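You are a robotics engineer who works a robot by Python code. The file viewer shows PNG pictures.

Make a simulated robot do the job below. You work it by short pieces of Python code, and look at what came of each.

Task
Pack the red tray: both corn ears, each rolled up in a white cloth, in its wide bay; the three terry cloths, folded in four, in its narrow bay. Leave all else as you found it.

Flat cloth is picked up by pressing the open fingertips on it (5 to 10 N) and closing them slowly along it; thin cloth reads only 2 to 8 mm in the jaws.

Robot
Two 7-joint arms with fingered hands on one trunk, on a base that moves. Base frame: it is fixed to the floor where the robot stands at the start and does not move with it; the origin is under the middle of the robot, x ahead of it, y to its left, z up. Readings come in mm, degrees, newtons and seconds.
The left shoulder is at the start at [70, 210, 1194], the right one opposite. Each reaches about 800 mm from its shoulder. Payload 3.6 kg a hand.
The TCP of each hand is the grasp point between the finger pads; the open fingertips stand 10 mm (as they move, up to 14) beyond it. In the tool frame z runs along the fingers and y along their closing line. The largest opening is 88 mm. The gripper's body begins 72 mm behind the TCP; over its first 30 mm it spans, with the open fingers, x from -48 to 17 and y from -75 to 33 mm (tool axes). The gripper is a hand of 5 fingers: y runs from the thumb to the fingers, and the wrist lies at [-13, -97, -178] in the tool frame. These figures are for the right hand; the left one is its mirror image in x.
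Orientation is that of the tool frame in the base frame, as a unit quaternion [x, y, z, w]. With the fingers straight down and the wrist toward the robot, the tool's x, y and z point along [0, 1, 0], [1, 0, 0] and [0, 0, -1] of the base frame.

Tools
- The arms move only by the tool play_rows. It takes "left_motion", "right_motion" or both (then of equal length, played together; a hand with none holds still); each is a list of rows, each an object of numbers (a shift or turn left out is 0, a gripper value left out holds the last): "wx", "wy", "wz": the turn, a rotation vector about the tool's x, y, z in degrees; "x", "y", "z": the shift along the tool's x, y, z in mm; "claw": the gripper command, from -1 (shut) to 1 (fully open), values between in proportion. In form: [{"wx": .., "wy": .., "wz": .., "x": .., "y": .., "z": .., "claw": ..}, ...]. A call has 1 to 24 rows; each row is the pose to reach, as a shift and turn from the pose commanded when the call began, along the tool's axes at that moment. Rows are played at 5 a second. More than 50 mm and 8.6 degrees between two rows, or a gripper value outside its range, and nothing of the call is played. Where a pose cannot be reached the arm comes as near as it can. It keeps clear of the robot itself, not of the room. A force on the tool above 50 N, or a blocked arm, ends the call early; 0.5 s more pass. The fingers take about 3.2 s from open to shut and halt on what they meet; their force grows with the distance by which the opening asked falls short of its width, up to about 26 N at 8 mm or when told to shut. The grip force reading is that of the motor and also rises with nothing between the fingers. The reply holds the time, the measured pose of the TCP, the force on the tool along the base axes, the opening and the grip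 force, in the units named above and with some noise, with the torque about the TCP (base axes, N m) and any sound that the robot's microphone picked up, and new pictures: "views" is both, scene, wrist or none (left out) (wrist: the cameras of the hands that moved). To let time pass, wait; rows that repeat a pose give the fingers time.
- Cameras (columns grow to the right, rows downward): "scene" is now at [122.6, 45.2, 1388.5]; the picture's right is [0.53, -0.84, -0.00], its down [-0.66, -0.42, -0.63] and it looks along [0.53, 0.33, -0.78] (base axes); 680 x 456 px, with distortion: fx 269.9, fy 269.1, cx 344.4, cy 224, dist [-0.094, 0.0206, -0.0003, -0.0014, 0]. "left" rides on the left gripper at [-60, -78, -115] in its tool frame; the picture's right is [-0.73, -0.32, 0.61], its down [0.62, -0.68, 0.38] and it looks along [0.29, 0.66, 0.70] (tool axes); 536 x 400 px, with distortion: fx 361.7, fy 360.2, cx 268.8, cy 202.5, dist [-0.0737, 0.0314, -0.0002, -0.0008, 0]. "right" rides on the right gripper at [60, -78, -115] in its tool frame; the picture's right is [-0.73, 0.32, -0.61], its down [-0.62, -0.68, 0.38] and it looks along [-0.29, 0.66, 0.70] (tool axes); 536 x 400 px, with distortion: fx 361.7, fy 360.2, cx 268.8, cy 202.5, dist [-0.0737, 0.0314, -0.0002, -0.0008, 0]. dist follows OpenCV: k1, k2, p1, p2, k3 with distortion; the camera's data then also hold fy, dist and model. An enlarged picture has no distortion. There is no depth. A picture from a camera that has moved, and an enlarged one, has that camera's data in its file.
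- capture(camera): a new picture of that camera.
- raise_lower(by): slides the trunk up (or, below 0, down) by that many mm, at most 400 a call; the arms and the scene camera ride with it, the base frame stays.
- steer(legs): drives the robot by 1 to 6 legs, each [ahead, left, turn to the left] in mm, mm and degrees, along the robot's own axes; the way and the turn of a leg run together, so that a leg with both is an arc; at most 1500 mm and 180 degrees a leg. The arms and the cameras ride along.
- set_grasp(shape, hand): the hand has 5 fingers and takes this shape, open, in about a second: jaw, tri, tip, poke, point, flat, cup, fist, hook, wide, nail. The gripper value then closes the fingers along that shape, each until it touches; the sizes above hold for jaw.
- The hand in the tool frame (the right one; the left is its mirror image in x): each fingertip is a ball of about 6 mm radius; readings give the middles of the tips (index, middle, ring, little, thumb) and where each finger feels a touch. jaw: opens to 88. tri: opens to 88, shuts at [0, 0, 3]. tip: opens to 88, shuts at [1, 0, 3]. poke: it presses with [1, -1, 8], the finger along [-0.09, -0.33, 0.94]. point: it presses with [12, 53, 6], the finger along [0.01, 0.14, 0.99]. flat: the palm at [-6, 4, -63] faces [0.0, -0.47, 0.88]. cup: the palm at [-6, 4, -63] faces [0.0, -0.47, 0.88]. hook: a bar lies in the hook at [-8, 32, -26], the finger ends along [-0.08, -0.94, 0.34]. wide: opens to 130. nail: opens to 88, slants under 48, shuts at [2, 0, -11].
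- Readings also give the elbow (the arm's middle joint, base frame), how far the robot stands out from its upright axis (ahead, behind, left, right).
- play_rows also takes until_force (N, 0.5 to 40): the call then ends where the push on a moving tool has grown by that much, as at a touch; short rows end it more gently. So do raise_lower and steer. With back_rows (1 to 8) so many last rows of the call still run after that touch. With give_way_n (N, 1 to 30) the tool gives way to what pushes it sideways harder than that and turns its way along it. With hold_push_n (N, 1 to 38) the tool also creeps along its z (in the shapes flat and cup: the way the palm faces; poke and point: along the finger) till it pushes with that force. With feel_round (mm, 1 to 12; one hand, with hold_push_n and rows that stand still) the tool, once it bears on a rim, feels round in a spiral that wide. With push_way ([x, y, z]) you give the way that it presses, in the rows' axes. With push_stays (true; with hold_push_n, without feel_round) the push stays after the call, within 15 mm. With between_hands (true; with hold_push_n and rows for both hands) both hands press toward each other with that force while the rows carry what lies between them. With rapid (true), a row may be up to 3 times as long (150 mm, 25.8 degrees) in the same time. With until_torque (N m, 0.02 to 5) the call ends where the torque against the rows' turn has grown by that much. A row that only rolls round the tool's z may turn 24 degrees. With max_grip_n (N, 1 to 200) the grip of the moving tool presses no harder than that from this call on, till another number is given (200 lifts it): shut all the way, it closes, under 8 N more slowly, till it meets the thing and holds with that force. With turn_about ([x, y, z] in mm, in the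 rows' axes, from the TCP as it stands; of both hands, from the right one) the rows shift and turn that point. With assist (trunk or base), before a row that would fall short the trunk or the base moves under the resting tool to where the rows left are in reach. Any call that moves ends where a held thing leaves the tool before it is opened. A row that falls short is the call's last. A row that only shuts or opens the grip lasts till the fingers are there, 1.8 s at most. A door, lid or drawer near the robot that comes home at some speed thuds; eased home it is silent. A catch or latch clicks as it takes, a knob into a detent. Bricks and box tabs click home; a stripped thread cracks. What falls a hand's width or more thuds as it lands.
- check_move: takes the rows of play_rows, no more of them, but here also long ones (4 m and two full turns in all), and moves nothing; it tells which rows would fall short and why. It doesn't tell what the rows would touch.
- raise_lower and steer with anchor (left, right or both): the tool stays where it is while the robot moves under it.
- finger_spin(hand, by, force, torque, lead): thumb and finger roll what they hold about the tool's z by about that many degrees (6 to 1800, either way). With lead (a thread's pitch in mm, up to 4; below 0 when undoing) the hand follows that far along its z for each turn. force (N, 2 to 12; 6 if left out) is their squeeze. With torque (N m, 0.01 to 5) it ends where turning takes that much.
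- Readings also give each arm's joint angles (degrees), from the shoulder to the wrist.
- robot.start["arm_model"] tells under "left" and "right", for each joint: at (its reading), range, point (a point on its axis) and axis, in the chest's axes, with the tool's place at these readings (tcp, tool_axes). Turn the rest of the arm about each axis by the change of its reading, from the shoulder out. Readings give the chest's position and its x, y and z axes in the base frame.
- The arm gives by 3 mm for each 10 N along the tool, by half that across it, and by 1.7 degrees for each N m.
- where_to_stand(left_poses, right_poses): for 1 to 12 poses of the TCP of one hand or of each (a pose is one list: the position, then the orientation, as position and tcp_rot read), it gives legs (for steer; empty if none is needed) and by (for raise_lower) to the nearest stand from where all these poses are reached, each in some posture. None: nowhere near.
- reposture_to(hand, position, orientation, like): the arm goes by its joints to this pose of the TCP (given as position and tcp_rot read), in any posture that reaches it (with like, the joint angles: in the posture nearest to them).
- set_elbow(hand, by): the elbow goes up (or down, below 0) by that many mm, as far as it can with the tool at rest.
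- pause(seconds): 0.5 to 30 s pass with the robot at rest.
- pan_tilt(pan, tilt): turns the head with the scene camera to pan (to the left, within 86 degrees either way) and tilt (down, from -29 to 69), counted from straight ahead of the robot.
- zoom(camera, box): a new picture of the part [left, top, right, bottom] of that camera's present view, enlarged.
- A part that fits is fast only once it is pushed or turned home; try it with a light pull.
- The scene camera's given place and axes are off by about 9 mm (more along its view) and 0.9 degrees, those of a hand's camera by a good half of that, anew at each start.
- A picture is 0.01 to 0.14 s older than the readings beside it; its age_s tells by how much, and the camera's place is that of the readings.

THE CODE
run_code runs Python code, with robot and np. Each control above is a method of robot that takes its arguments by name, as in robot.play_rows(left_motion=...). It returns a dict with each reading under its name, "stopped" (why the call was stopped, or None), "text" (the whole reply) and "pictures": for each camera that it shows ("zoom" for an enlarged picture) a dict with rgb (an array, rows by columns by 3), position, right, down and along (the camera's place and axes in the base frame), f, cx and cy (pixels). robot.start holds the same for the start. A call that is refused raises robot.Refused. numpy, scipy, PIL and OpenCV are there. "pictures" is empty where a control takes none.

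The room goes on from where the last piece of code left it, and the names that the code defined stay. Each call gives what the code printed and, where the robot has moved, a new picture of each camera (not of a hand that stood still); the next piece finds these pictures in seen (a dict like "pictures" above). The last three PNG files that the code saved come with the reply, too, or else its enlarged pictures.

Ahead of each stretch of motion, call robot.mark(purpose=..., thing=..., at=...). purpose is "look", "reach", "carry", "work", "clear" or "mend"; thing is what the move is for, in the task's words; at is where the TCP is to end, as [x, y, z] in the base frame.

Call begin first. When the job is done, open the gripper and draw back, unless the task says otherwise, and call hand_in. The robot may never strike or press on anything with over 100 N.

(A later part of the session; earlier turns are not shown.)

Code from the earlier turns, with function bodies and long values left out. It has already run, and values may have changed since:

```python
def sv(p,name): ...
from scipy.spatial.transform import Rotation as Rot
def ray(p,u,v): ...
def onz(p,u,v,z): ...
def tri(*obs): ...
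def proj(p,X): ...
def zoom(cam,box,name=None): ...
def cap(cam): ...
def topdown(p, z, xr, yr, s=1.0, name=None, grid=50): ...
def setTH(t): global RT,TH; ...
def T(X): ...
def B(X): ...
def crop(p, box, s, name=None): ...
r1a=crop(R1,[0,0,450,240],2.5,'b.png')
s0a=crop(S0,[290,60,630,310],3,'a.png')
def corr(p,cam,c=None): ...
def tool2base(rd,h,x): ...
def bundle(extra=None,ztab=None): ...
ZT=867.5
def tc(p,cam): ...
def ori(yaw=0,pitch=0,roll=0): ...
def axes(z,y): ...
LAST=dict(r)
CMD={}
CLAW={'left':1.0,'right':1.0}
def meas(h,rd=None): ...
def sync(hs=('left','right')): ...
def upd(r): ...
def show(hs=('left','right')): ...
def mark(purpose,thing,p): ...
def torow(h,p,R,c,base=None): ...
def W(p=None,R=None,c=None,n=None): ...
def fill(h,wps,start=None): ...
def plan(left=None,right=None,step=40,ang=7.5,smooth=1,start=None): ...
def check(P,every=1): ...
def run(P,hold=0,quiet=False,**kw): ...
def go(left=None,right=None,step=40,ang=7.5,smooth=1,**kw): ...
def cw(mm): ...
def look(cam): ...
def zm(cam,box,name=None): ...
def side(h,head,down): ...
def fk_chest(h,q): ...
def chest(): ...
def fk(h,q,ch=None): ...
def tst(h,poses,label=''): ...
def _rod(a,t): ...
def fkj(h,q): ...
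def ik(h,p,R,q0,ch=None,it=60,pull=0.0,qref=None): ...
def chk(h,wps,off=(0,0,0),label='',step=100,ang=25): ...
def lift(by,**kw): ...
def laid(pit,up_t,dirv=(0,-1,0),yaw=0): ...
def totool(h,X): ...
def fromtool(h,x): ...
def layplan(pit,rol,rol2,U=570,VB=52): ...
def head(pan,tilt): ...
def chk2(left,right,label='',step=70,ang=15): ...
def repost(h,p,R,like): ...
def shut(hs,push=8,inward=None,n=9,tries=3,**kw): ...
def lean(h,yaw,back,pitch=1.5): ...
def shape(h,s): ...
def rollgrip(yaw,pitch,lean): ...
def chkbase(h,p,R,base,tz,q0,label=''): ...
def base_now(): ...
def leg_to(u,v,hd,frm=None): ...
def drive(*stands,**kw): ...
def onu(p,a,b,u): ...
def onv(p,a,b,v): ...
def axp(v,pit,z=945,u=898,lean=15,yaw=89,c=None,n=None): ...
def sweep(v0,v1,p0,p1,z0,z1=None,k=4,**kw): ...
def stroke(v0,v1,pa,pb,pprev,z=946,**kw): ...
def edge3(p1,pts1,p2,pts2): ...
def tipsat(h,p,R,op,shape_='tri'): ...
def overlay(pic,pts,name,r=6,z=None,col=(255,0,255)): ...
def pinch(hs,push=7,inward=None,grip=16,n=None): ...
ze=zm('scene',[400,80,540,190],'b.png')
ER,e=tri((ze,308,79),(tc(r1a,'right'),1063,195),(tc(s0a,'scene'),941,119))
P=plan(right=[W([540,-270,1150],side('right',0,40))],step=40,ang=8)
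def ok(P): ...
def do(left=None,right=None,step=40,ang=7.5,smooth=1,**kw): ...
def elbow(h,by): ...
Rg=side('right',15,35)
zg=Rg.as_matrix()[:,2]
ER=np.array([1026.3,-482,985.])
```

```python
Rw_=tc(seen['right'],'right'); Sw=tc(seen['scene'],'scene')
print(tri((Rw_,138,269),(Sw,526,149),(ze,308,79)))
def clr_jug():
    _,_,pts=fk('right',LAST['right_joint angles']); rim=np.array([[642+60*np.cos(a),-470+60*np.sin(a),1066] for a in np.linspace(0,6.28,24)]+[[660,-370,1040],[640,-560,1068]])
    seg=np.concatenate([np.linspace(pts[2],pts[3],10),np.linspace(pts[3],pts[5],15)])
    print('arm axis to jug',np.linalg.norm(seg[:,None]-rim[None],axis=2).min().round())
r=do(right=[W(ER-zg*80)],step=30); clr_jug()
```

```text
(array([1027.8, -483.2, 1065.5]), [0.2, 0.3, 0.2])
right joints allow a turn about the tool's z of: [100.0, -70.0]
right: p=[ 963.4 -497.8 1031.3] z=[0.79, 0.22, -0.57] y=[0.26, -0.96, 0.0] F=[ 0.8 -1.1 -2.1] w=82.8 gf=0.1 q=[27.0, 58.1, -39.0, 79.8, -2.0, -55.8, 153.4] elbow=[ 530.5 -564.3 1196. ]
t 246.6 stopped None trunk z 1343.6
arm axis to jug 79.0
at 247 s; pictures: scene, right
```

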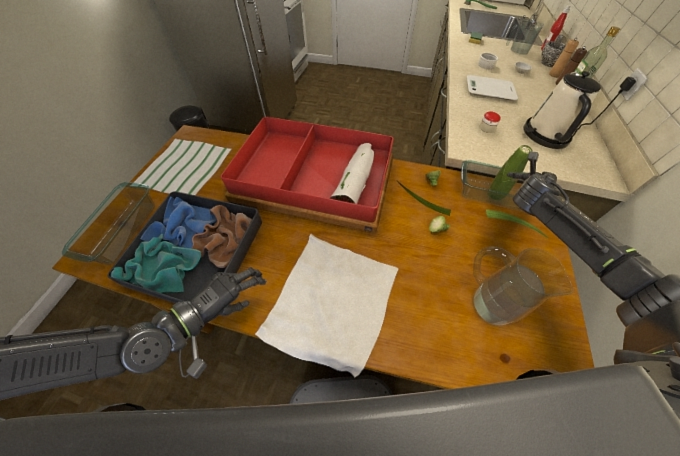

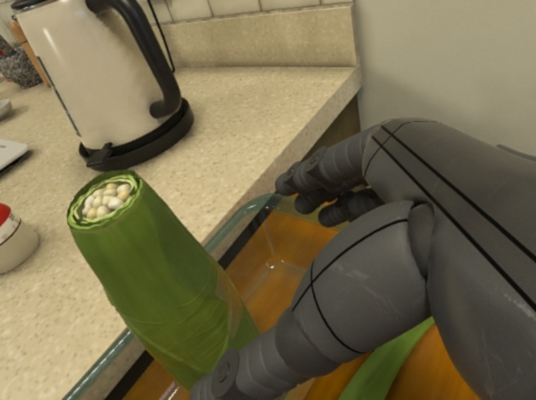

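```python
ER=np.array([1027.5,-483,986.]); G=ER+np.array([zg[0],zg[1],0])*7
q,e,pts=ik('right',G,Rg,LAST['right_joint angles']); print(q,e,pts[3],pts[5])
r=do(right=[W(G-zg*40),W(G)],step=16); clr_jug()
r=go(right=[W(c=-1,n=1)],hold=3,max_grip_n=24); print(r.get('right_touch'))
```

```text
[ 42.9  39.4 -42.5  43.5 -10.1 -39.7 150.1] 0.010451994273677993 [ 587.5 -469.1 1175.3] [ 860.3 -427.5 1077.7]
right joints allow a turn about the tool's z of: [50.0, -40.0]
right: p=[1033.8 -480.3  986.4] z=[0.79, 0.22, -0.57] y=[0.26, -0.96, 0.0] F=[ 1.1 -1.6 -1.6] w=82.8 gf=0.1 q=[42.2, 39.5, -41.2, 44.3, -10.7, -39.6, 149.7] elbow=[ 584.6 -470.3 1174. ]
t 248.4 stopped None trunk z 1343.6
arm axis to jug 64.0
left_mean force: [0.61, -2.46, 1.31] / right_mean force: [1.52, -0.64, -1.34] / right_touch: [[3.9, 25.1, 2.2], [-10.3, 28.0, 2.7], [-23.2, 28.8, 1.8], [-33.8, 22.3, -7.7], [2.1, -28.9, 1.0]] / right joints allow a turn about the tool's z of: [50.0, -40.0]
right: p=[1034.2 -479.8  986.7] z=[0.79, 0.21, -0.57] y=[0.26, -0.96, 0.0] F=[ 1.4 -0.5 -0.1] w=43.4 gf=24.4 q=[42.4, 39.3, -41.2, 44.0, -10.8, -39.6, 149.6] elbow=[ 584.8 -469.4 1174. ]
t 251.0 stopped None trunk z 1343.6
[[3.9, 25.1, 2.2], [-10.3, 28.0, 2.7], [-23.2, 28.8, 1.8], [-33.8, 22.3, -7.7], [2.1, -28.9, 1.0]]
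at 251 s; pictures: scene, right
```

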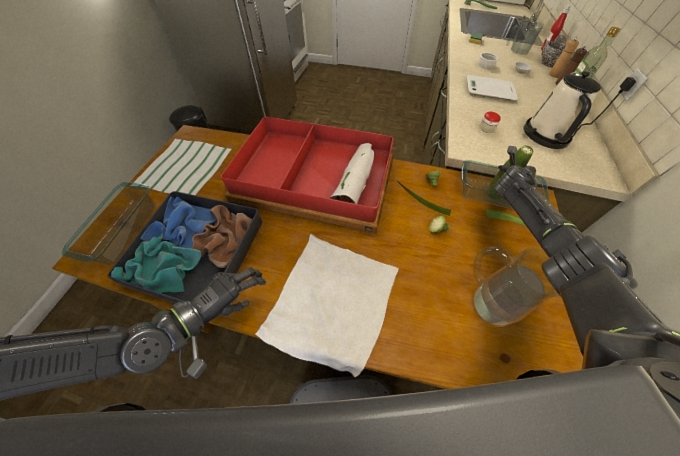

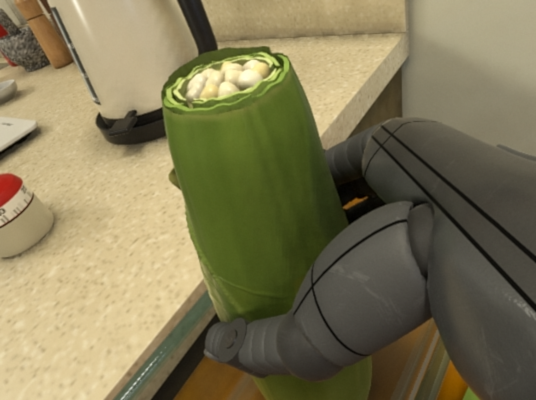

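```python
sync(['right']); pg,Rgm=CMD['right']
up2=Rgm.inv().apply([0,0,1]); butt2=Rgm.inv().apply(np.array([1027,-482.5,872])-pg); print(up2*100,butt2)
mark('carry','right corn ear to the second white cloth',[540,-50,899])
r=do(right=[W(pg+[0,0,50],n=3),W(pg+[-10,5,125]),W([880,-330,1140],side('right',55,35)),W([720,-165,1100],side('right',103,35))],step=40,ang=7); clr_jug()
print(r.get('right_touch'))
r=drive((82,-40,0)); show()
za=zm('scene',[260,150,480,330],'a.png')
```

```text
[ 82.1   0.2 -57. ] [-98.6   0.5  59.1]
right_touch: [[3.9, 24.4, 2.3], [-10.4, 28.8, 3.0], [-22.3, 28.7, 0.9], [-33.9, 23.0, -9.0], [-0.7, -28.8, 1.7]] / right joints allow a turn about the tool's z of: [170.0, -130.0]
right: p=[ 720.9 -165.3 1101.2] z=[-0.19, 0.8, -0.57] y=[0.97, 0.22, -0.01] F=[ 2.7 -0.8 -6.5] w=42.6 gf=23.5 q=[39.7, 70.1, -62.6, 121.8, 41.9, -20.3, 94.1] elbow=[ 532.6 -593.9 1252. ]
t 255.2 stopped None trunk z 1342.5
arm axis to jug 141.0
[[3.9, 24.4, 2.3], [-10.4, 28.8, 3.0], [-22.3, 28.7, 0.9], [-33.9, 23.0, -9.0], [-0.7, -28.8, 1.7]]
base [ 90.8 -36.4   0.7] None
['right_touch: [[3.9, 23.8, 2.0], [-9.6, 29.0, 3.4], [-22.8, 28.7, 1.3], [-34.7, 23.7, -8.6], [-1.4, -28.7, 1.7]]']
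left: p=[426.2 129.7 999.6] z=[0.41, -0.41, -0.82] y=[0.58, -0.58, 0.58] F=[-1.  -2.1  0.8] w=49.1 gf=0.0 q=[58.1, 78.7, -120.0, 129.4, 93.7, 30.4, -44.2] elbow=[ 217.9  467.8 1286. ]
right: p=[ 574.1 -186.2 1100.6] z=[0.09, 0.81, -0.57] y=[0.99, -0.12, -0.01] F=[ 2.  -2.5 -6.3] w=42.5 gf=24.4 q=[39.7, 70.0, -62.6, 121.7, 41.9, -20.2, 94.1] elbow=[ 254.1 -528.1 1252. ]
t 257.6 stopped None trunk z 1342.5
at 258 s; pictures: scene, right, left, a.png
```

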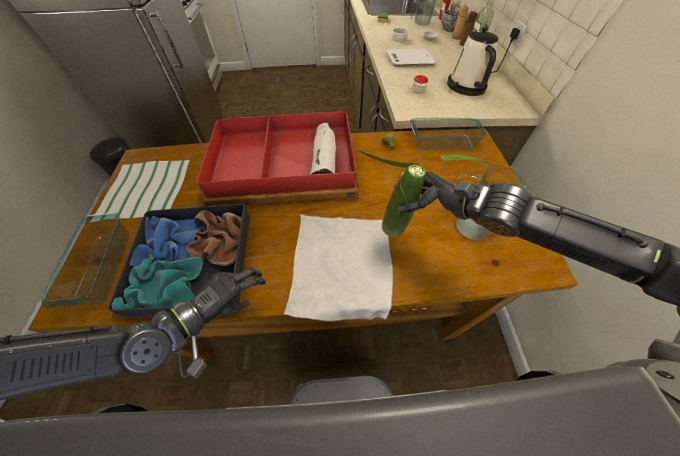

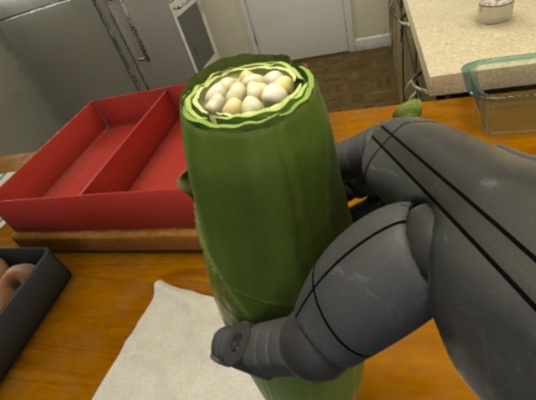

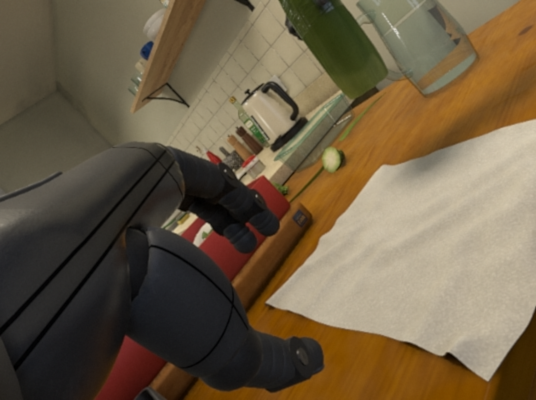

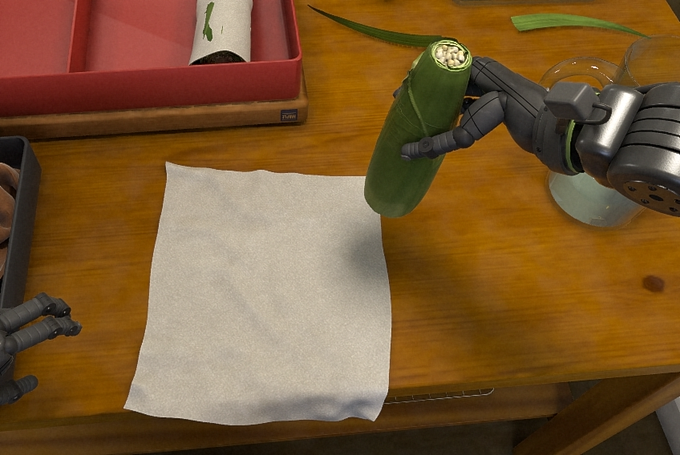

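```python
gt=butt2+up2*114; hd=84.0
e0=np.array([np.cos(np.radians(hd)),np.sin(np.radians(hd)),0]); axr=np.cross([0,0,1.],e0)
B0=np.array([530,-159.5,ZT+3.]); R0_=side('right',hd,35)
def earpose(th,phi,dz=0):
    t=np.radians(th); e=np.cos(t)*e0+np.sin(t)*np.array([0,0,1.]); up=-np.sin(t)*e0+np.cos(t)*np.array([0,0,1.])
    R=Rot.from_rotvec(axr*np.radians(phi))*R0_
    return W(B0+up*26+e*114+[0,0,dz]-R.apply(gt),R)
print(R0_.apply(up2),(Rot.from_rotvec(axr*np.radians(90))*R0_).apply(up2))
wps=[earpose(75,15,45),earpose(60,30,12),earpose(45,45,4),earpose(30,60,3),earpose(20,64,1)]
r=do(right=wps,step=30,ang=7)
r=do(right=[earpose(10,65,1),earpose(0,65,-3)],step=8,until_force=9); print(r.get('right_touch'))
za=zm('scene',[260,180,440,330],'a.png')
```

```text
[0. 0. 1.] [ 0.1  1.  -0. ]
right_touch: [[3.4, 24.4, 0.9], [-10.4, 28.4, 2.4], [-22.2, 28.8, 0.1], [-33.5, 23.1, -9.1], [1.3, -29.1, -1.1]] / right joints allow a turn about the tool's z of: [60.0, -70.0]
right: p=[539.4 -57.  929.1] z=[-0.02, -0.16, -0.99] y=[0.99, -0.11, -0.0] F=[ 0.1 -1.  -1.3] w=42.4 gf=24.3 q=[78.4, 10.3, -122.4, 100.4, 36.5, -81.2, 114.4] elbow=[ 456.3 -278.1 1265. ]
t 260.5 stopped None trunk z 1341.5
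right_touch: [[3.7, 25.7, -2.3], [-9.2, 25.6, 1.8], [-23.0, 26.8, -0.3], [-34.6, 28.0, -9.9], [-0.3, -29.2, -4.5]] / right joints allow a turn about the tool's z of: [50.0, -70.0]
right: p=[540.7 -40.5 888.3] z=[-0.02, -0.17, -0.98] y=[0.99, -0.1, 0.0] F=[-0.5  0.5  2.4] w=41.9 gf=24.0 q=[72.4, 5.8, -123.2, 91.0, 33.7, -78.7, 113.6] elbow=[ 447.4 -253.8 1233. ]
t 262.7 stopped None trunk z 1341.6
[[3.7, 25.7, -2.3], [-9.2, 25.6, 1.8], [-23.0, 26.8, -0.3], [-34.6, 28.0, -9.9], [-0.3, -29.2, -4.5]]
at 263 s; pictures: scene, right, a.png
```

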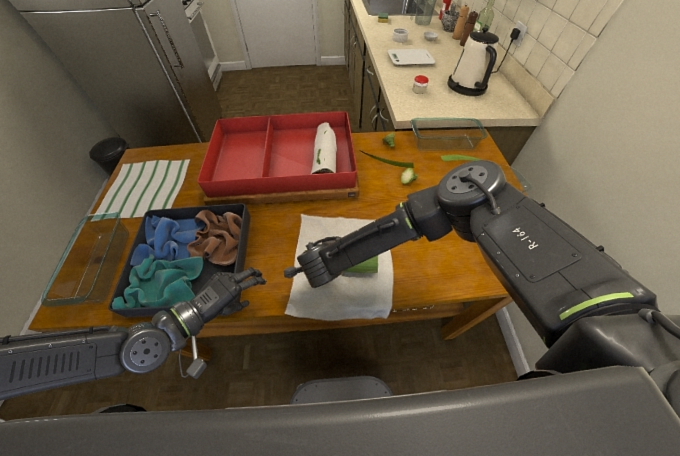

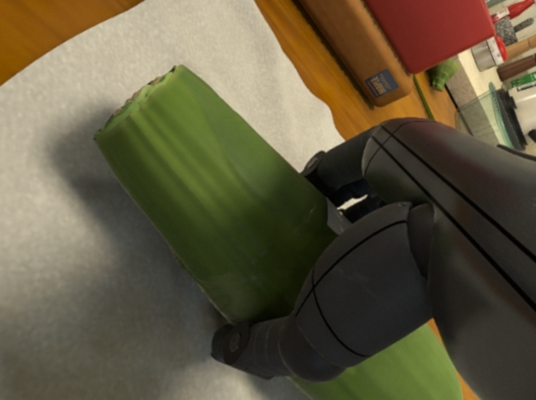

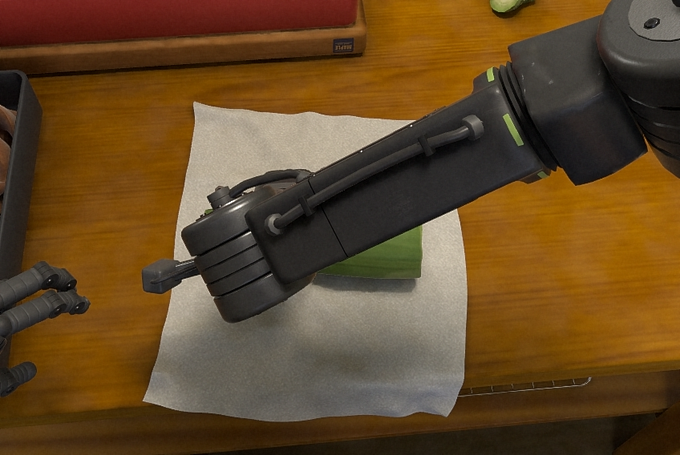

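```python
p,R=CMD['right']
mark('work','square the white cloth under the ear',p+[33,5,0])
r=do(right=[W(p+[32,8,-0.5],Rot.from_euler('z',6,degrees=True)*R)],step=8,hold=1)
za=zm('scene',[260,180,440,330],'a.png')
```

```text
right_touch: [[4.3, 24.3, -1.9], [-9.6, 25.9, 2.0], [-23.0, 27.2, 0.2], [-35.7, 27.2, -10.3], [1.6, -29.5, -4.6]] / right joints allow a turn about the tool's z of: [60.0, -60.0]
right: p=[572.9 -32.7 887.9] z=[0.0, -0.17, -0.98] y=[1.0, 0.0, 0.0] F=[-1.1 -0.4  0.5] w=41.2 gf=23.8 q=[73.8, 4.9, -124.0, 85.4, 33.6, -70.8, 106.9] elbow=[ 449.7 -249.3 1240. ]
t 264.5 stopped None trunk z 1341.7
at 265 s; pictures: scene, right, a.png
```

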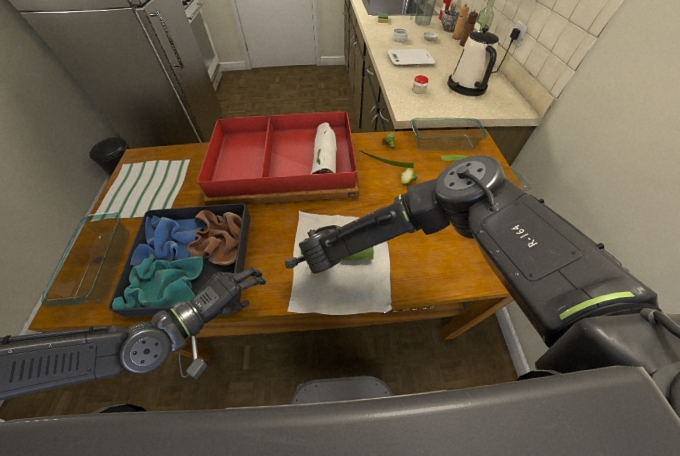

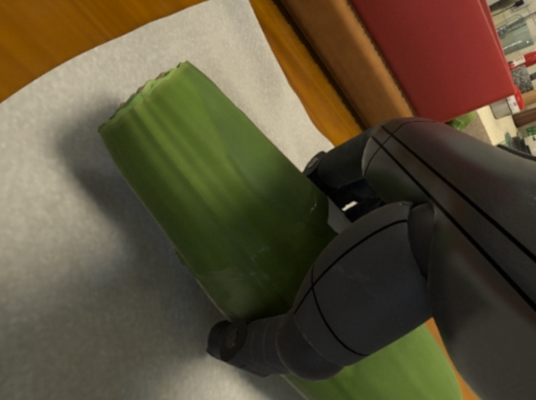

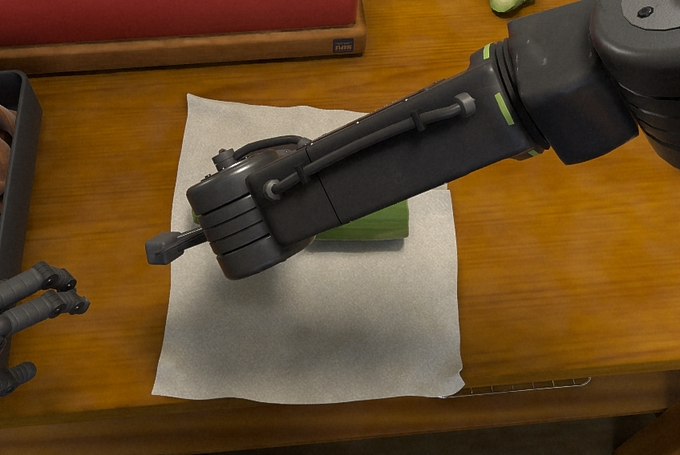

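```python
p,R=CMD['right']
mark('clear','right corn ear',[480,-150,960])
r=do(right=[W(p+[0,0,2],c=cw(70),n=1)],hold=3,quiet=True)
P=plan(left=[W([430,110,985],ori(-55,28)),W([440,45,930],ori(-85,2),cw(34))],right=[W(p+[-5,8,70],n=3),W([450,-150,940],ori(85,2),cw(60))],step=35)
print(ok(P),len(P['left']))
def simq(h,L,q=None):
    q=np.array(LAST[h+'_joint angles'] if q is None else q); out=[]
    for p_,R_,c_ in L: q,e,pts=ik(h,p_,R_,q); out.append((q,e,pts[3]))
    return out
for h in P: print(h,*[f'{q} {e:.0f}' for q,e,_ in simq(h,P[h])[::4]],sep='\n')
```

```text
left_mean force: [-0.52, -2.24, 0.72] / right_mean force: [-0.07, -1.07, -0.91] / right joints allow a turn about the tool's z of: [60.0, -60.0]
CHECK 15 ['right hand would fall short: row 15 (row 15: joint 3 at its end (1 is at the shoulder); short by 4.0 mm and 2.0 degrees; another posture of the arm reaches the last pose; with assist the robot looks for a place from which the rows are in reach)']
False 15
left
[  59.8   77.4 -119.3  128.9   96.2   25.5  -45.8] 0
[  67.8   70.6 -121.5  126.1  113.5   11.4  -61.4] 0
[  85.8   56.1 -139.1  122.8  134.4   10.4  -75.8] 0
[  93.5   39.2 -147.   117.8  144.3    8.   -77.7] 0
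right
[  76.4    5.9 -122.6   88.8   35.8  -72.6  106. ] 0
[  84.1   14.4 -123.9  105.2   32.7  -68.1  100.6] 0
[  89.    28.3 -133.5  116.4   17.3  -44.1   87.3] 0
[  94.8   36.9 -144.3  117.     5.6  -14.6   72.6] 0
at 266 s; pictures: scene, right
```

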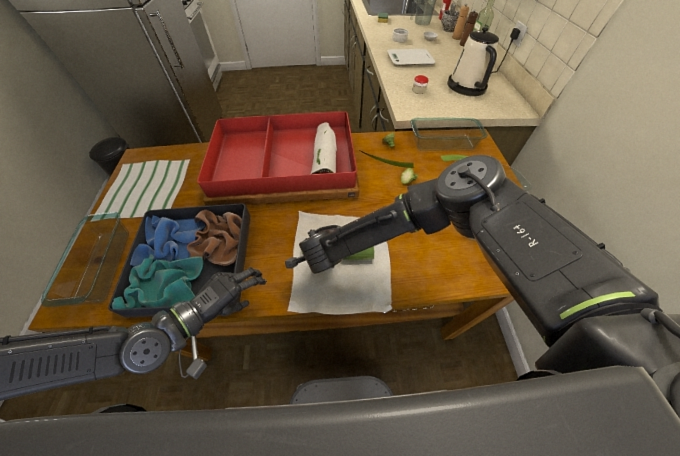

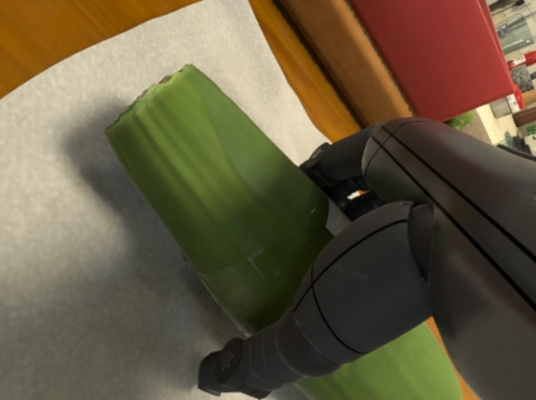

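```python
def simrep(h,p,R,like,q0=None):
    q0=np.array(LAST[h+'_joint angles'] if q0 is None else q0); q,e,pts=ik(h,p,R,like)
    path=[fk(h,q0+(q-q0)*f) for f in np.linspace(0,1,7)]
    print(h,q,round(e,1),'elbow',pts[3]); print('  ',[x[0].round().astype(int).tolist() for x in path]); return q
QPL=[33,44,-70,110,58,-45,-23]
ql=simrep('left',[440,50,935],ori(-85,2),QPL)
q1=simq('right',plan(right=[W(p+[-5,0,80])])['right'])[-1][0]
qr=simrep('right',[440,-150,950],ori(85,2),QPL,q1)
```

```text
left [ 35.5  50.8 -71.2 115.4  69.7 -46.6 -32.8] 0.0 elbow [ 288.1  393.8 1171.5]
   [[424, 131, 1000], [419, 98, 987], [415, 74, 973], [415, 57, 961], [420, 48, 950], [429, 46, 941], [440, 50, 935]]
right [ 35.7  56.6 -69.8 118.2  74.1 -45.8 -35.3] 0.0 elbow [ 282.1 -488.2 1192.2]
   [[569, -34, 966], [517, -43, 942], [478, -53, 932], [453, -68, 932], [440, -89, 935], [437, -117, 941], [440, -150, 950]]
at 266 s; pictures: none, as the robot has not moved
```

```python
r=do(right=[W(p+[-3,8,65],n=3),W([530,-80,1000],ori(15,0))],quiet=True)
mark('reach','near edge of the second white cloth',[440,-150,945])
qr=simrep('right',[440,-150,945],ori(85,2),[20,45,-55,112,66,-49,-40])
repost('right',[440,-150,945],ori(85,2),qr)
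shape('right','tri')
repost('left',[440,45,935],ori(-85,2),ql); sync()
za=zm('scene',[260,180,440,330],'a.png'); zl=look('left'); zr_=look('right')
topdown(za,871,(370,770),(-240,140),2,'b.png');
```

```text
right joints allow a turn about the tool's z of: [110.0, -60.0]
right [ 21.8  51.8 -53.3 117.3  71.  -54.3 -39.6] 0.0 elbow [ 255.2 -474.7 1156.4]
   [[528, -80, 1001], [492, -67, 985], [467, -63, 976], [452, -70, 970], [444, -88, 962], [441, -115, 954], [440, -150, 945]]
right: p=[ 440.2 -150.6  945.3] z=[-0.0, 0.03, -1.0] y=[0.09, 1.0, 0.03] F=[ 0.7 -0.8 -0.8] w=71.5 gf=0.0 q=[22.0, 51.9, -53.3, 117.5, 71.2, -54.4, -39.3] elbow=[ 254.9 -476.5 1157. ]
t 271.1 stopped None trunk z 1342.4
right tri [[6.9, 50.1, 1.8], [-7.6, 50.2, 4.6], [-20.1, -5.7, -41.4], [-30.8, -8.0, -46.5], [0.0, -49.6, 0.3]] 86.0
left: p=[440.6  44.4 934.8] z=[0.0, -0.03, -1.0] y=[0.09, -1.0, 0.03] F=[-0.5 -0.2 -0.2] w=49.3 gf=0.1 q=[34.8, 49.9, -70.5, 115.2, 68.8, -47.2, -32.3] elbow=[ 287.5  389.3 1169. ]
t 274.1 stopped None trunk z 1342.7
at 274 s; pictures: scene, right, left, a.png, b.png
```

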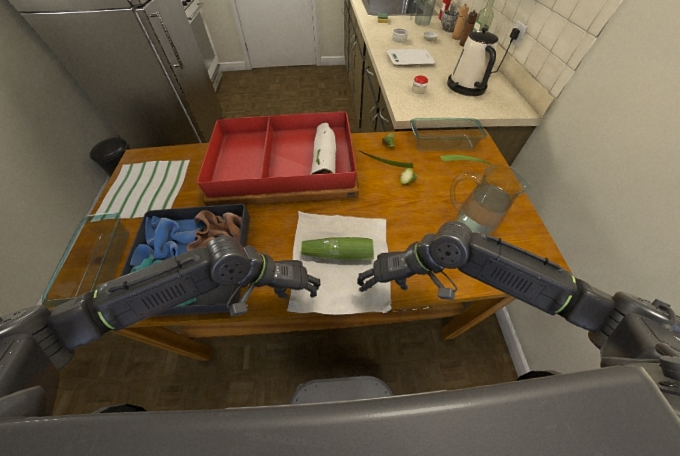

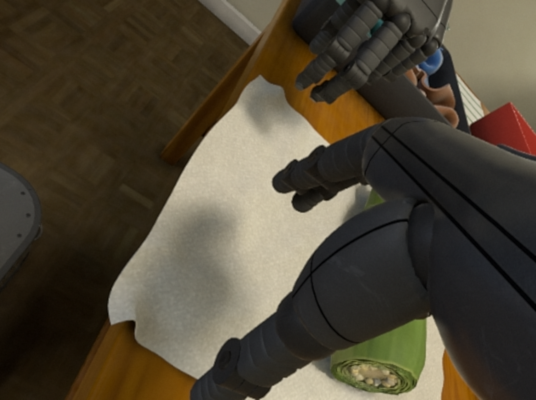

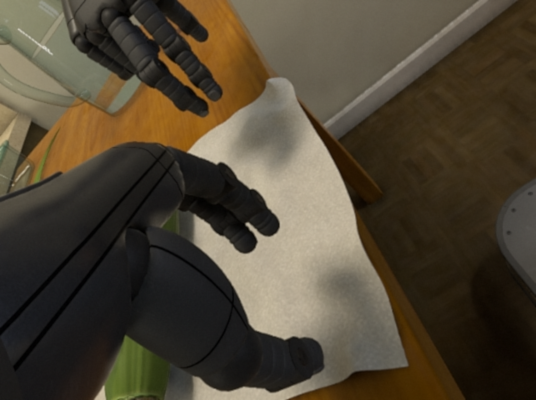

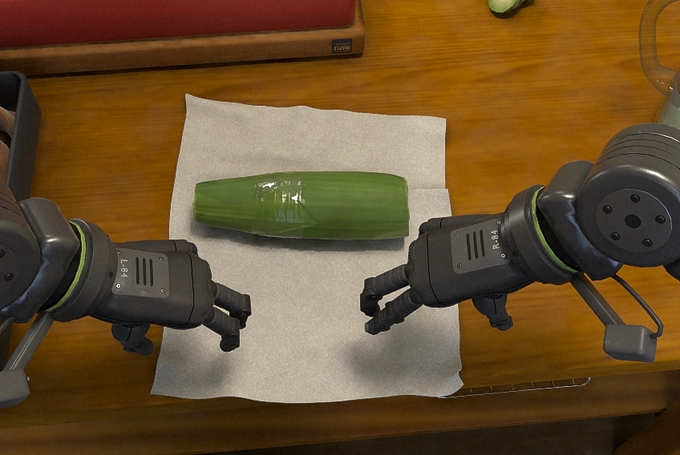

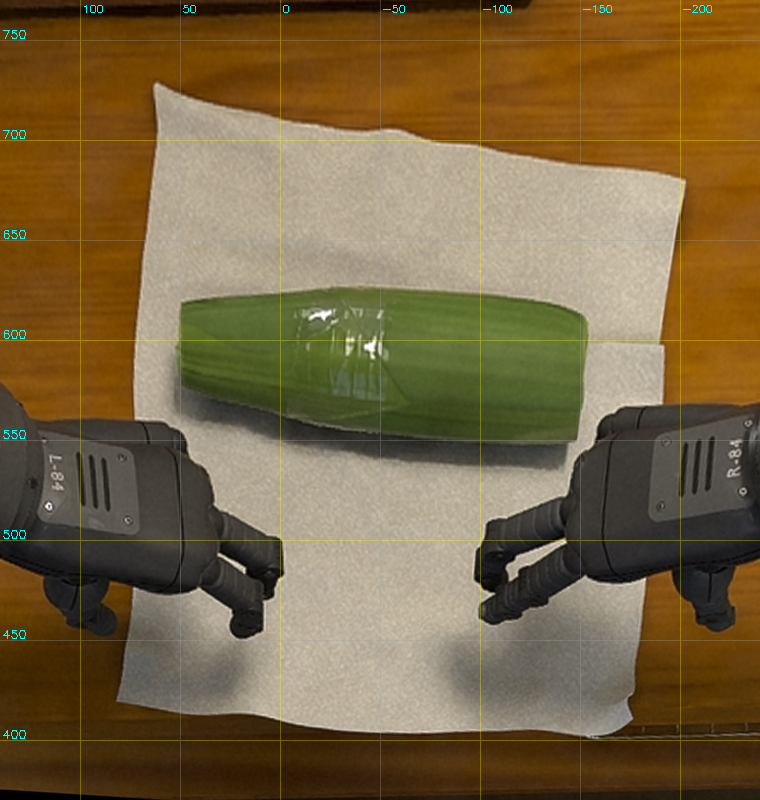

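```python
CLAW['left']=cw(49); CLAW['right']=1
VL,VR=42,-133
mark('reach','near edge of the second white cloth',[427,VL,880])
r=do(left=[W([428,VL,900],ori(-88,1.5),cw(36),n=7),W([427,VL,881.5],n=2)],right=[W([428,VR,900],ori(88,1.5),cw(36),n=7),W([426,VR,881.5],n=2)],step=25,quiet=True)
mark('work','pinch up the near edge of the second white cloth',[427,VL,880])
r=pinch(['left','right'],inward={'left':[0,-7,0],'right':[0,7,0]})
```

```text
left joints allow a turn about the tool's z of: [210.0, -120.0] / right joints allow a turn about the tool's z of: [130.0, -210.0]
left resync 1.3 0.2
right resync 0.9 0.6
left_mean force: [-0.29, 0.45, 5.85] / left_touch: [-, -, -, -, [-3.0, -27.0, 9.8]] / right_mean force: [0.68, -1.12, 6.26] / left joints allow a turn about the tool's z of: [200.0, -130.0] / right joints allow a turn about the tool's z of: [130.0, -210.0]
touch [('left', np.float64(880.4), 8.4), ('right', np.float64(880.8), 8.2)]
shut: None [('left', 0.0, 16.0), ('right', 0.0, 15.4)]
left: p=[426.4  35.  880.9] z=[-0.0, -0.03, -1.0] y=[0.04, -1.0, 0.03] F=[-0.2  0.1  1.3] w=0.0 gf=16.0 q=[31.3, 45.5, -73.6, 107.5, 67.7, -43.1, -39.2] elbow=[ 283.7  371.7 1146. ]
right: p=[ 426.3 -125.6  881.3] z=[0.01, 0.03, -1.0] y=[0.04, 1.0, 0.03] F=[-0.1 -0.3  7.7] w=0.0 gf=15.4 q=[19.1, 44.8, -58.3, 108.6, 65.8, -50.2, -45.3] elbow=[ 252.5 -447.8 1126. ]
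t 280.2 stopped None trunk z 1342.6
at 280 s; pictures: scene, right, left
```

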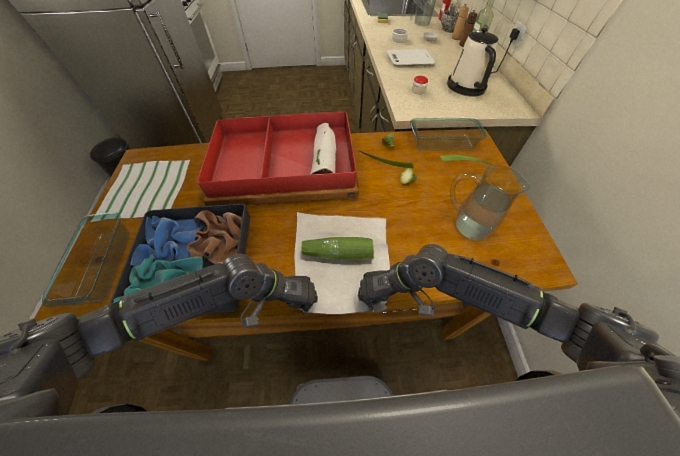

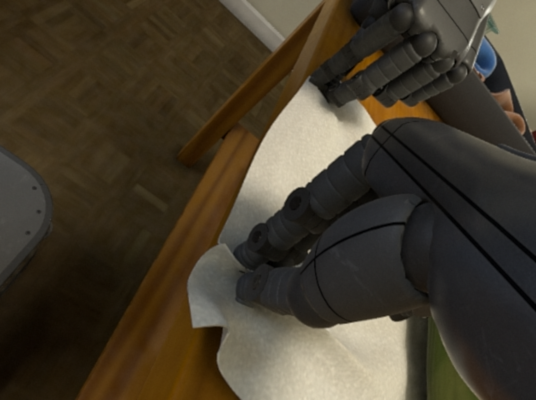

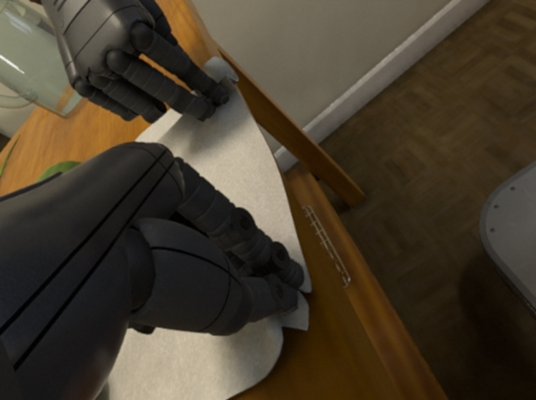

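```python
VL,VR=33,-124
mark('work','draw the second white cloth back and lift its edge',[352,VL,905])
path=[(421,897,2),(405,903,2),(365,905,3),(353,906,2)]
r=do(left=[W([u,VL,z],n=n) for u,z,n in path],right=[W([u,VR,z],n=n) for u,z,n in path],step=20)
za=zm('scene',[260,190,440,340],'a.png')
topdown(za,897,(370,700),(-240,140),2,'b.png');
```

```text
left joints allow a turn about the tool's z of: [220.0, -120.0] / right joints allow a turn about the tool's z of: [120.0, -210.0]
left: p=[353.5  33.7 903.9] z=[-0.0, -0.03, -1.0] y=[0.04, -1.0, 0.03] F=[ 0.2 -1.1 -0.5] w=0.0 gf=16.5 q=[24.0, 51.9, -73.9, 123.3, 52.8, -43.8, -25.8] elbow=[ 247.9  396.2 1153. ]
right: p=[ 353.  -124.1  903.9] z=[0.01, 0.03, -1.0] y=[0.04, 1.0, 0.03] F=[ 0.7  0.  -0.4] w=0.0 gf=15.8 q=[10.7, 51.5, -58.9, 124.2, 54.1, -48.9, -33.8] elbow=[ 214.3 -473.5 1139. ]
t 283.1 stopped None trunk z 1342.6
at 283 s; pictures: scene, right, left, a.png, b.png
```

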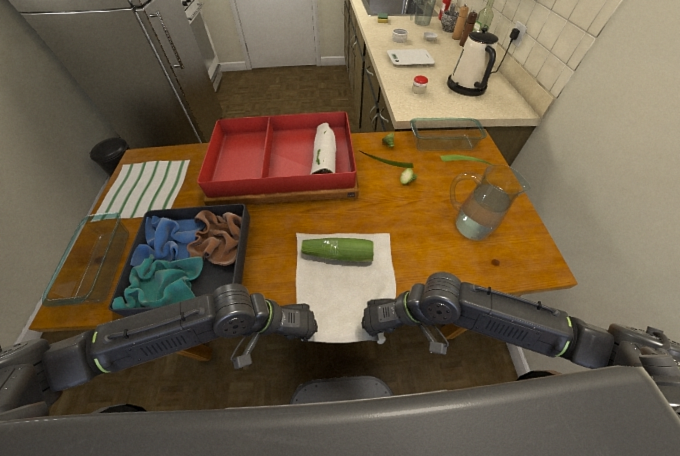

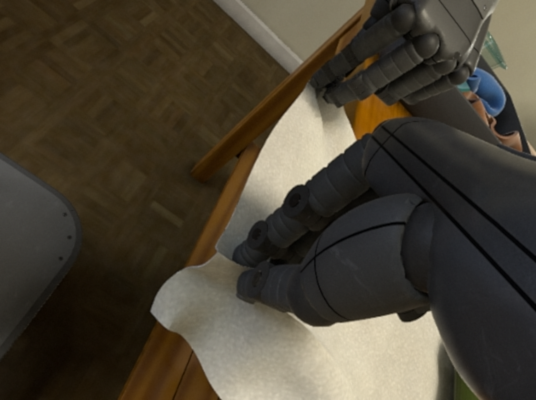

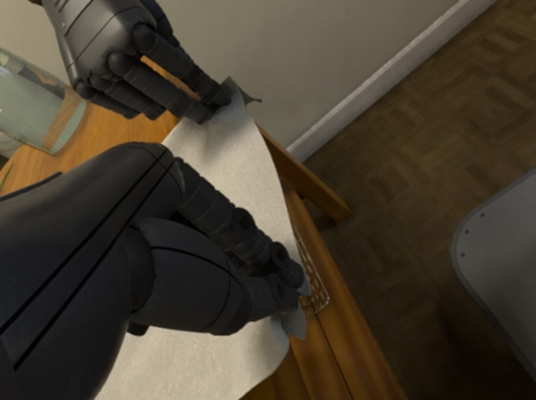

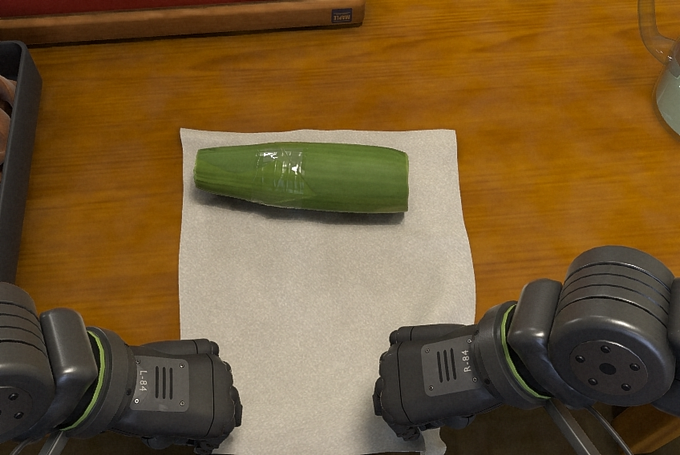

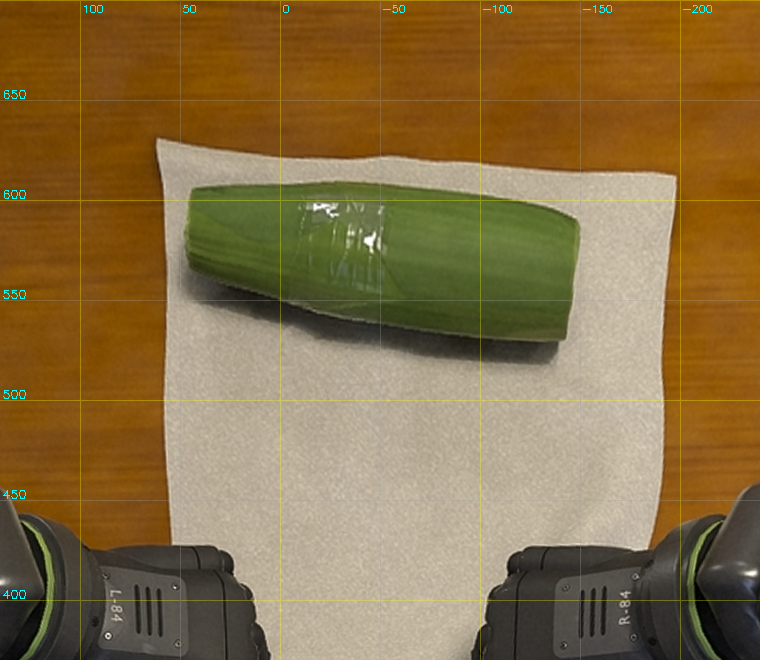

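```python
def lean2(h,back): return lean(h,88,back)
pts=[(410,945,0),(500,965,8),(585,962,18),(622,945,25)]
mark('work','lay the edge of the second white cloth over the ear',[622,VL,945])
r=do(left=[W([u,VL,z],lean2('left',bk)) for u,z,bk in pts],right=[W([u-4,VR,z],lean2('right',bk)) for u,z,bk in pts],step=22)
za=zm('scene',[260,180,440,310],'a.png')
```

```text
left joints allow a turn about the tool's z of: [0.0, -150.0] / right joints allow a turn about the tool's z of: [150.0, 0.0]
left: p=[624.7  31.6 941.7] z=[-0.42, -0.03, -0.91] y=[0.04, -1.0, 0.01] F=[-1.3  0.5 -1. ] w=0.0 gf=15.7 q=[67.8, 4.5, -102.7, 17.8, 140.2, -80.0, -79.7] elbow=[ 439.1  168.8 1221. ]
right: p=[ 620.4 -123.9  940.1] z=[-0.43, 0.03, -0.9] y=[0.04, 1.0, 0.01] F=[ 0.1  0.2 -0.5] w=0.0 gf=16.6 q=[63.6, 11.4, -81.8, 27.5, 119.3, -80.9, -74.1] elbow=[ 435.1 -279.5 1211. ]
t 287.0 stopped None trunk z 1343.3
at 287 s; pictures: scene, right, left, a.png
```

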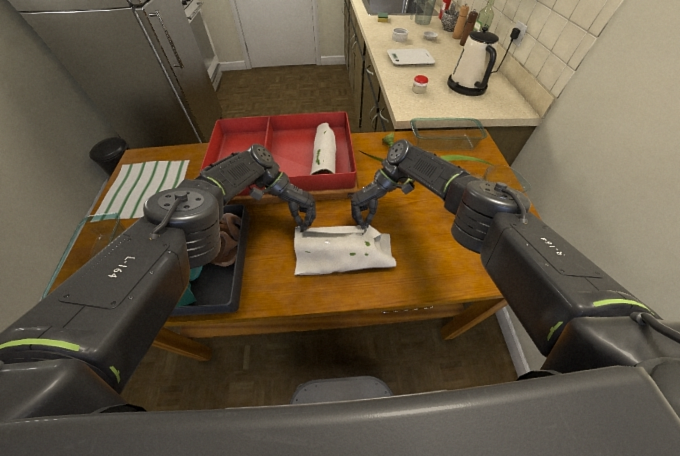

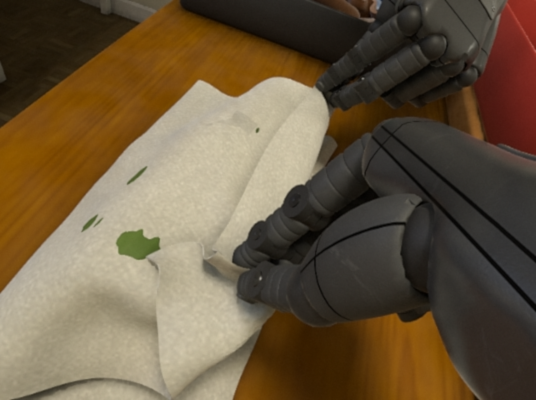

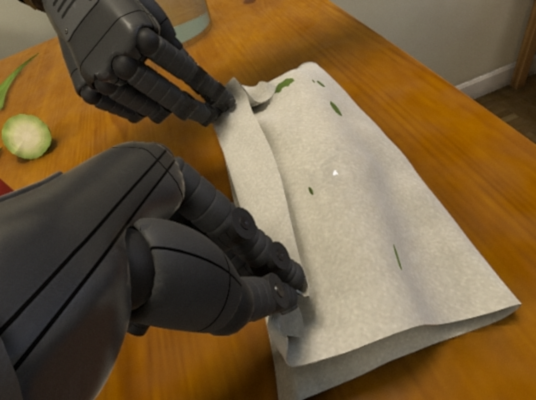

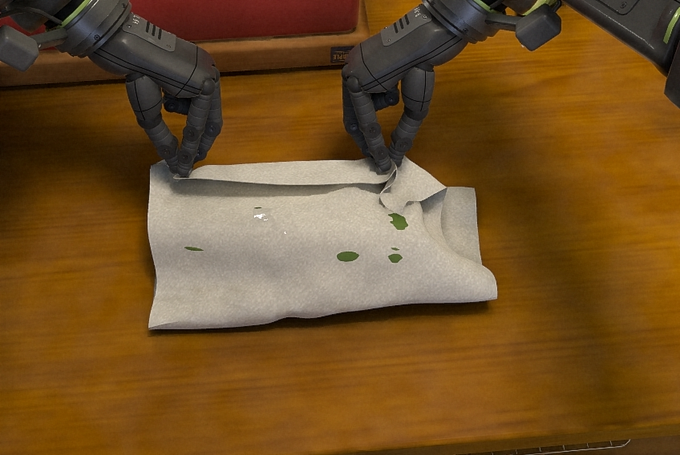

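```python
zl=tc(seen['left'],'left'); zr_=tc(seen['right'],'right')
print('patch R',tri((za,398,221),(zr_,139,244)),'patch2',tri((za,347,257),(zr_,137,175)),'patch L',tri((za,193,249),(zl,397,255)),'glint',tri((za,262,216),(zl,335,173)))
print('back fold',onz(za,150,329,875),onz(za,495,298,875),'far R',onz(za,475,187,871))
for bk in (22,15,8):
    P=plan(left=[W([624,VL,915],lean2('left',bk)),W([620,VL,886]),W([569,VL,886],lean2('left',22))],right=[W([618,VR,915],lean2('right',bk)),W([613,VR,886]),W([574,VR,886],lean2('right',22))],step=15)
    print(bk,ok(P))
```

```text
patch R (array([ 567.5, -127.5,  928.7]), [1.5, 1.5]) patch2 (array([543.6, -87.4, 920.5]), [1.2, 1.2]) patch L (array([562.7,  27. , 910.7]), [0.8, 0.8]) glint (array([574. , -25.2, 931.3]), [1.9, 1.9])
back fold [514.6  63.6 875. ] [ 523.6 -203.8  875. ] far R [ 628.7 -205.5  871. ]
CHECK 8 ['left hand would fall short: row 2, 3, 4, 5 (row 2: joint 5, 6 at its end (1 is at the shoulder); short by 15.0 mm and 1.0 degrees; another posture of the arm reaches the last pose; with assist the robot looks for a place from which the rows are in reach)', 'right hand would fall short: row 4 (row 4: the arm is stretched; short by 12.0 mm and 0.0 degrees; another posture of the arm reaches the last pose; with assist the robot looks for a place from which the rows are in reach)']
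22 False
15 True
8 True
at 288 s; pictures: scene
```

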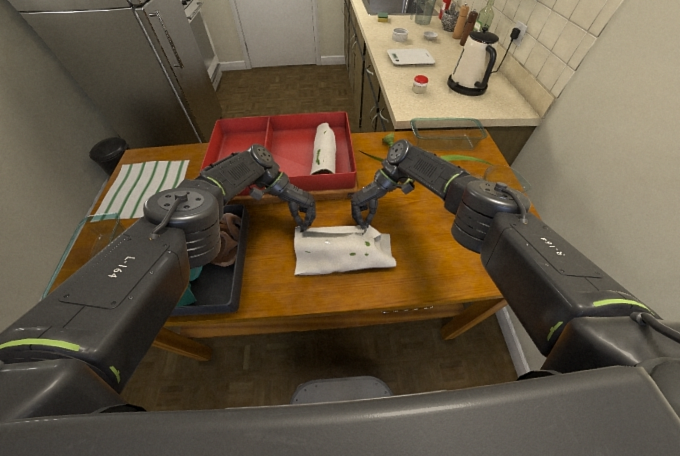

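```python
mark('work','draw the ear back into the fold of the white cloth',[570,VL,886])
r=do(left=[W([624,VL,915],lean2('left',14)),W([619,VL,887]),W([600,VL,886],lean2('left',17),n=3),W([570,VL,886],lean2('left',23),n=5)],
     right=[W([618,VR,915],lean2('right',14)),W([613,VR,887]),W([600,VR,886],lean2('right',17),n=3),W([575,VR,886],lean2('right',23),n=5)],step=15)
za=zm('scene',[260,200,440,330],'a.png')
```

```text
left joints allow a turn about the tool's z of: [10.0, -50.0] / right joints allow a turn about the tool's z of: [160.0, -10.0]
left: p=[571.3  32.3 884.6] z=[-0.39, -0.02, -0.92] y=[0.04, -1.0, 0.01] F=[ 0.9 -0.   1.5] w=0.0 gf=16.3 q=[63.3, 17.7, -102.4, 45.9, 134.1, -62.1, -74.0] elbow=[ 421.2  239.1 1202. ]
right: p=[ 577.2 -123.7  884.5] z=[-0.39, 0.03, -0.92] y=[0.04, 1.0, 0.02] F=[3.6 1.4 7.5] w=0.0 gf=16.3 q=[56.6, 19.3, -84.2, 43.9, 118.3, -69.1, -72.2] elbow=[ 411.  -321.5 1181. ]
t 290.5 stopped None trunk z 1343.1
at 291 s; pictures: scene, right, left, a.png
```

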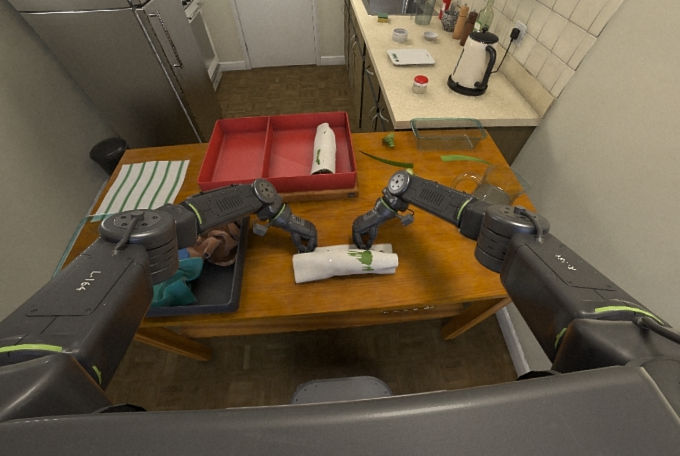

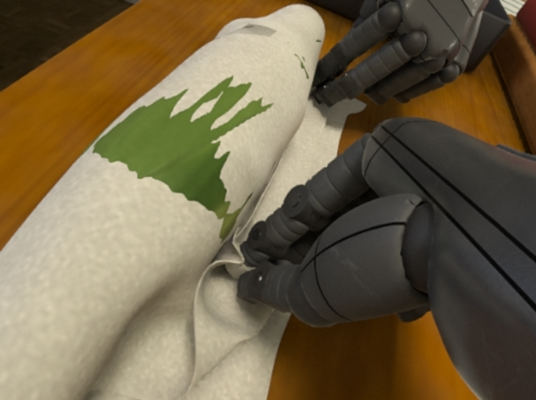

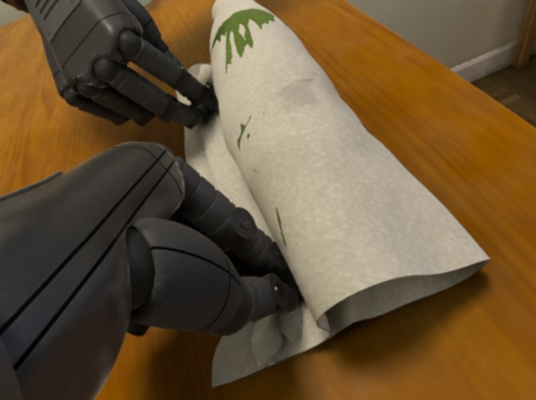

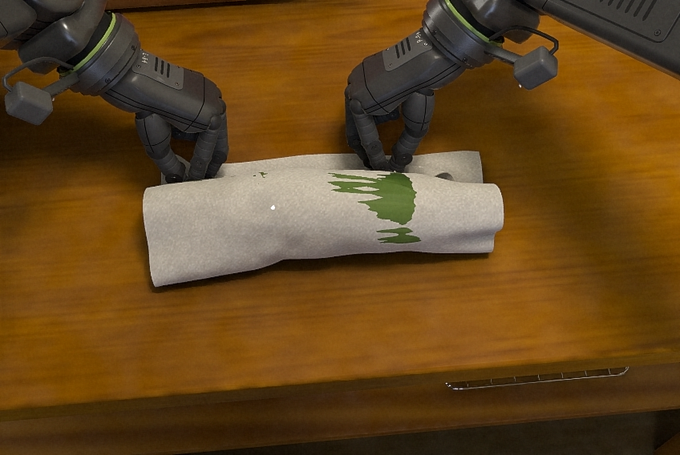

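```python
zl=tc(seen['left'],'left'); zr_=tc(seen['right'],'right')
print('far edge',[onz(za,u,v,871) for u,v in ((480,152),(330,153),(240,162))],onz(zl,212,387,871),onz(zr_,268,398,871),onz(zr_,300,300,871))
print('back',[onz(za,u,v,z) for u,v,z in ((153,287,873),(280,262,880),(400,253,885),(492,252,875))])
print('patch',tri((za,412,222),(zr_,95,150)),'glint',tri((za,272,207),(zl,297,92)))
zb=zm('right',[60,100,360,400],'b.png'); zc=zm('left',[190,180,500,400],'c.png')
```

```text
far edge [array([ 593.2, -204.8,  871. ]), array([600.1, -80.4, 871. ]), array([596.3,  -5.7, 871. ])] [611.5  58.5 871. ] [ 596.4 -162.3  871. ] [ 598.4 -120.1  871. ]
back [array([491. ,  61.4, 873. ]), array([502.1, -35.2, 880. ]), array([ 501.4, -126.4,  885. ]), array([ 502.1, -198.6,  875. ])]
patch (array([ 510.8, -131.5,  921.7]), [2.5, 2.5]) glint (array([526.8, -31.8, 923.9]), [0.3, 0.3])
at 291 s; pictures: b.png, c.png
```

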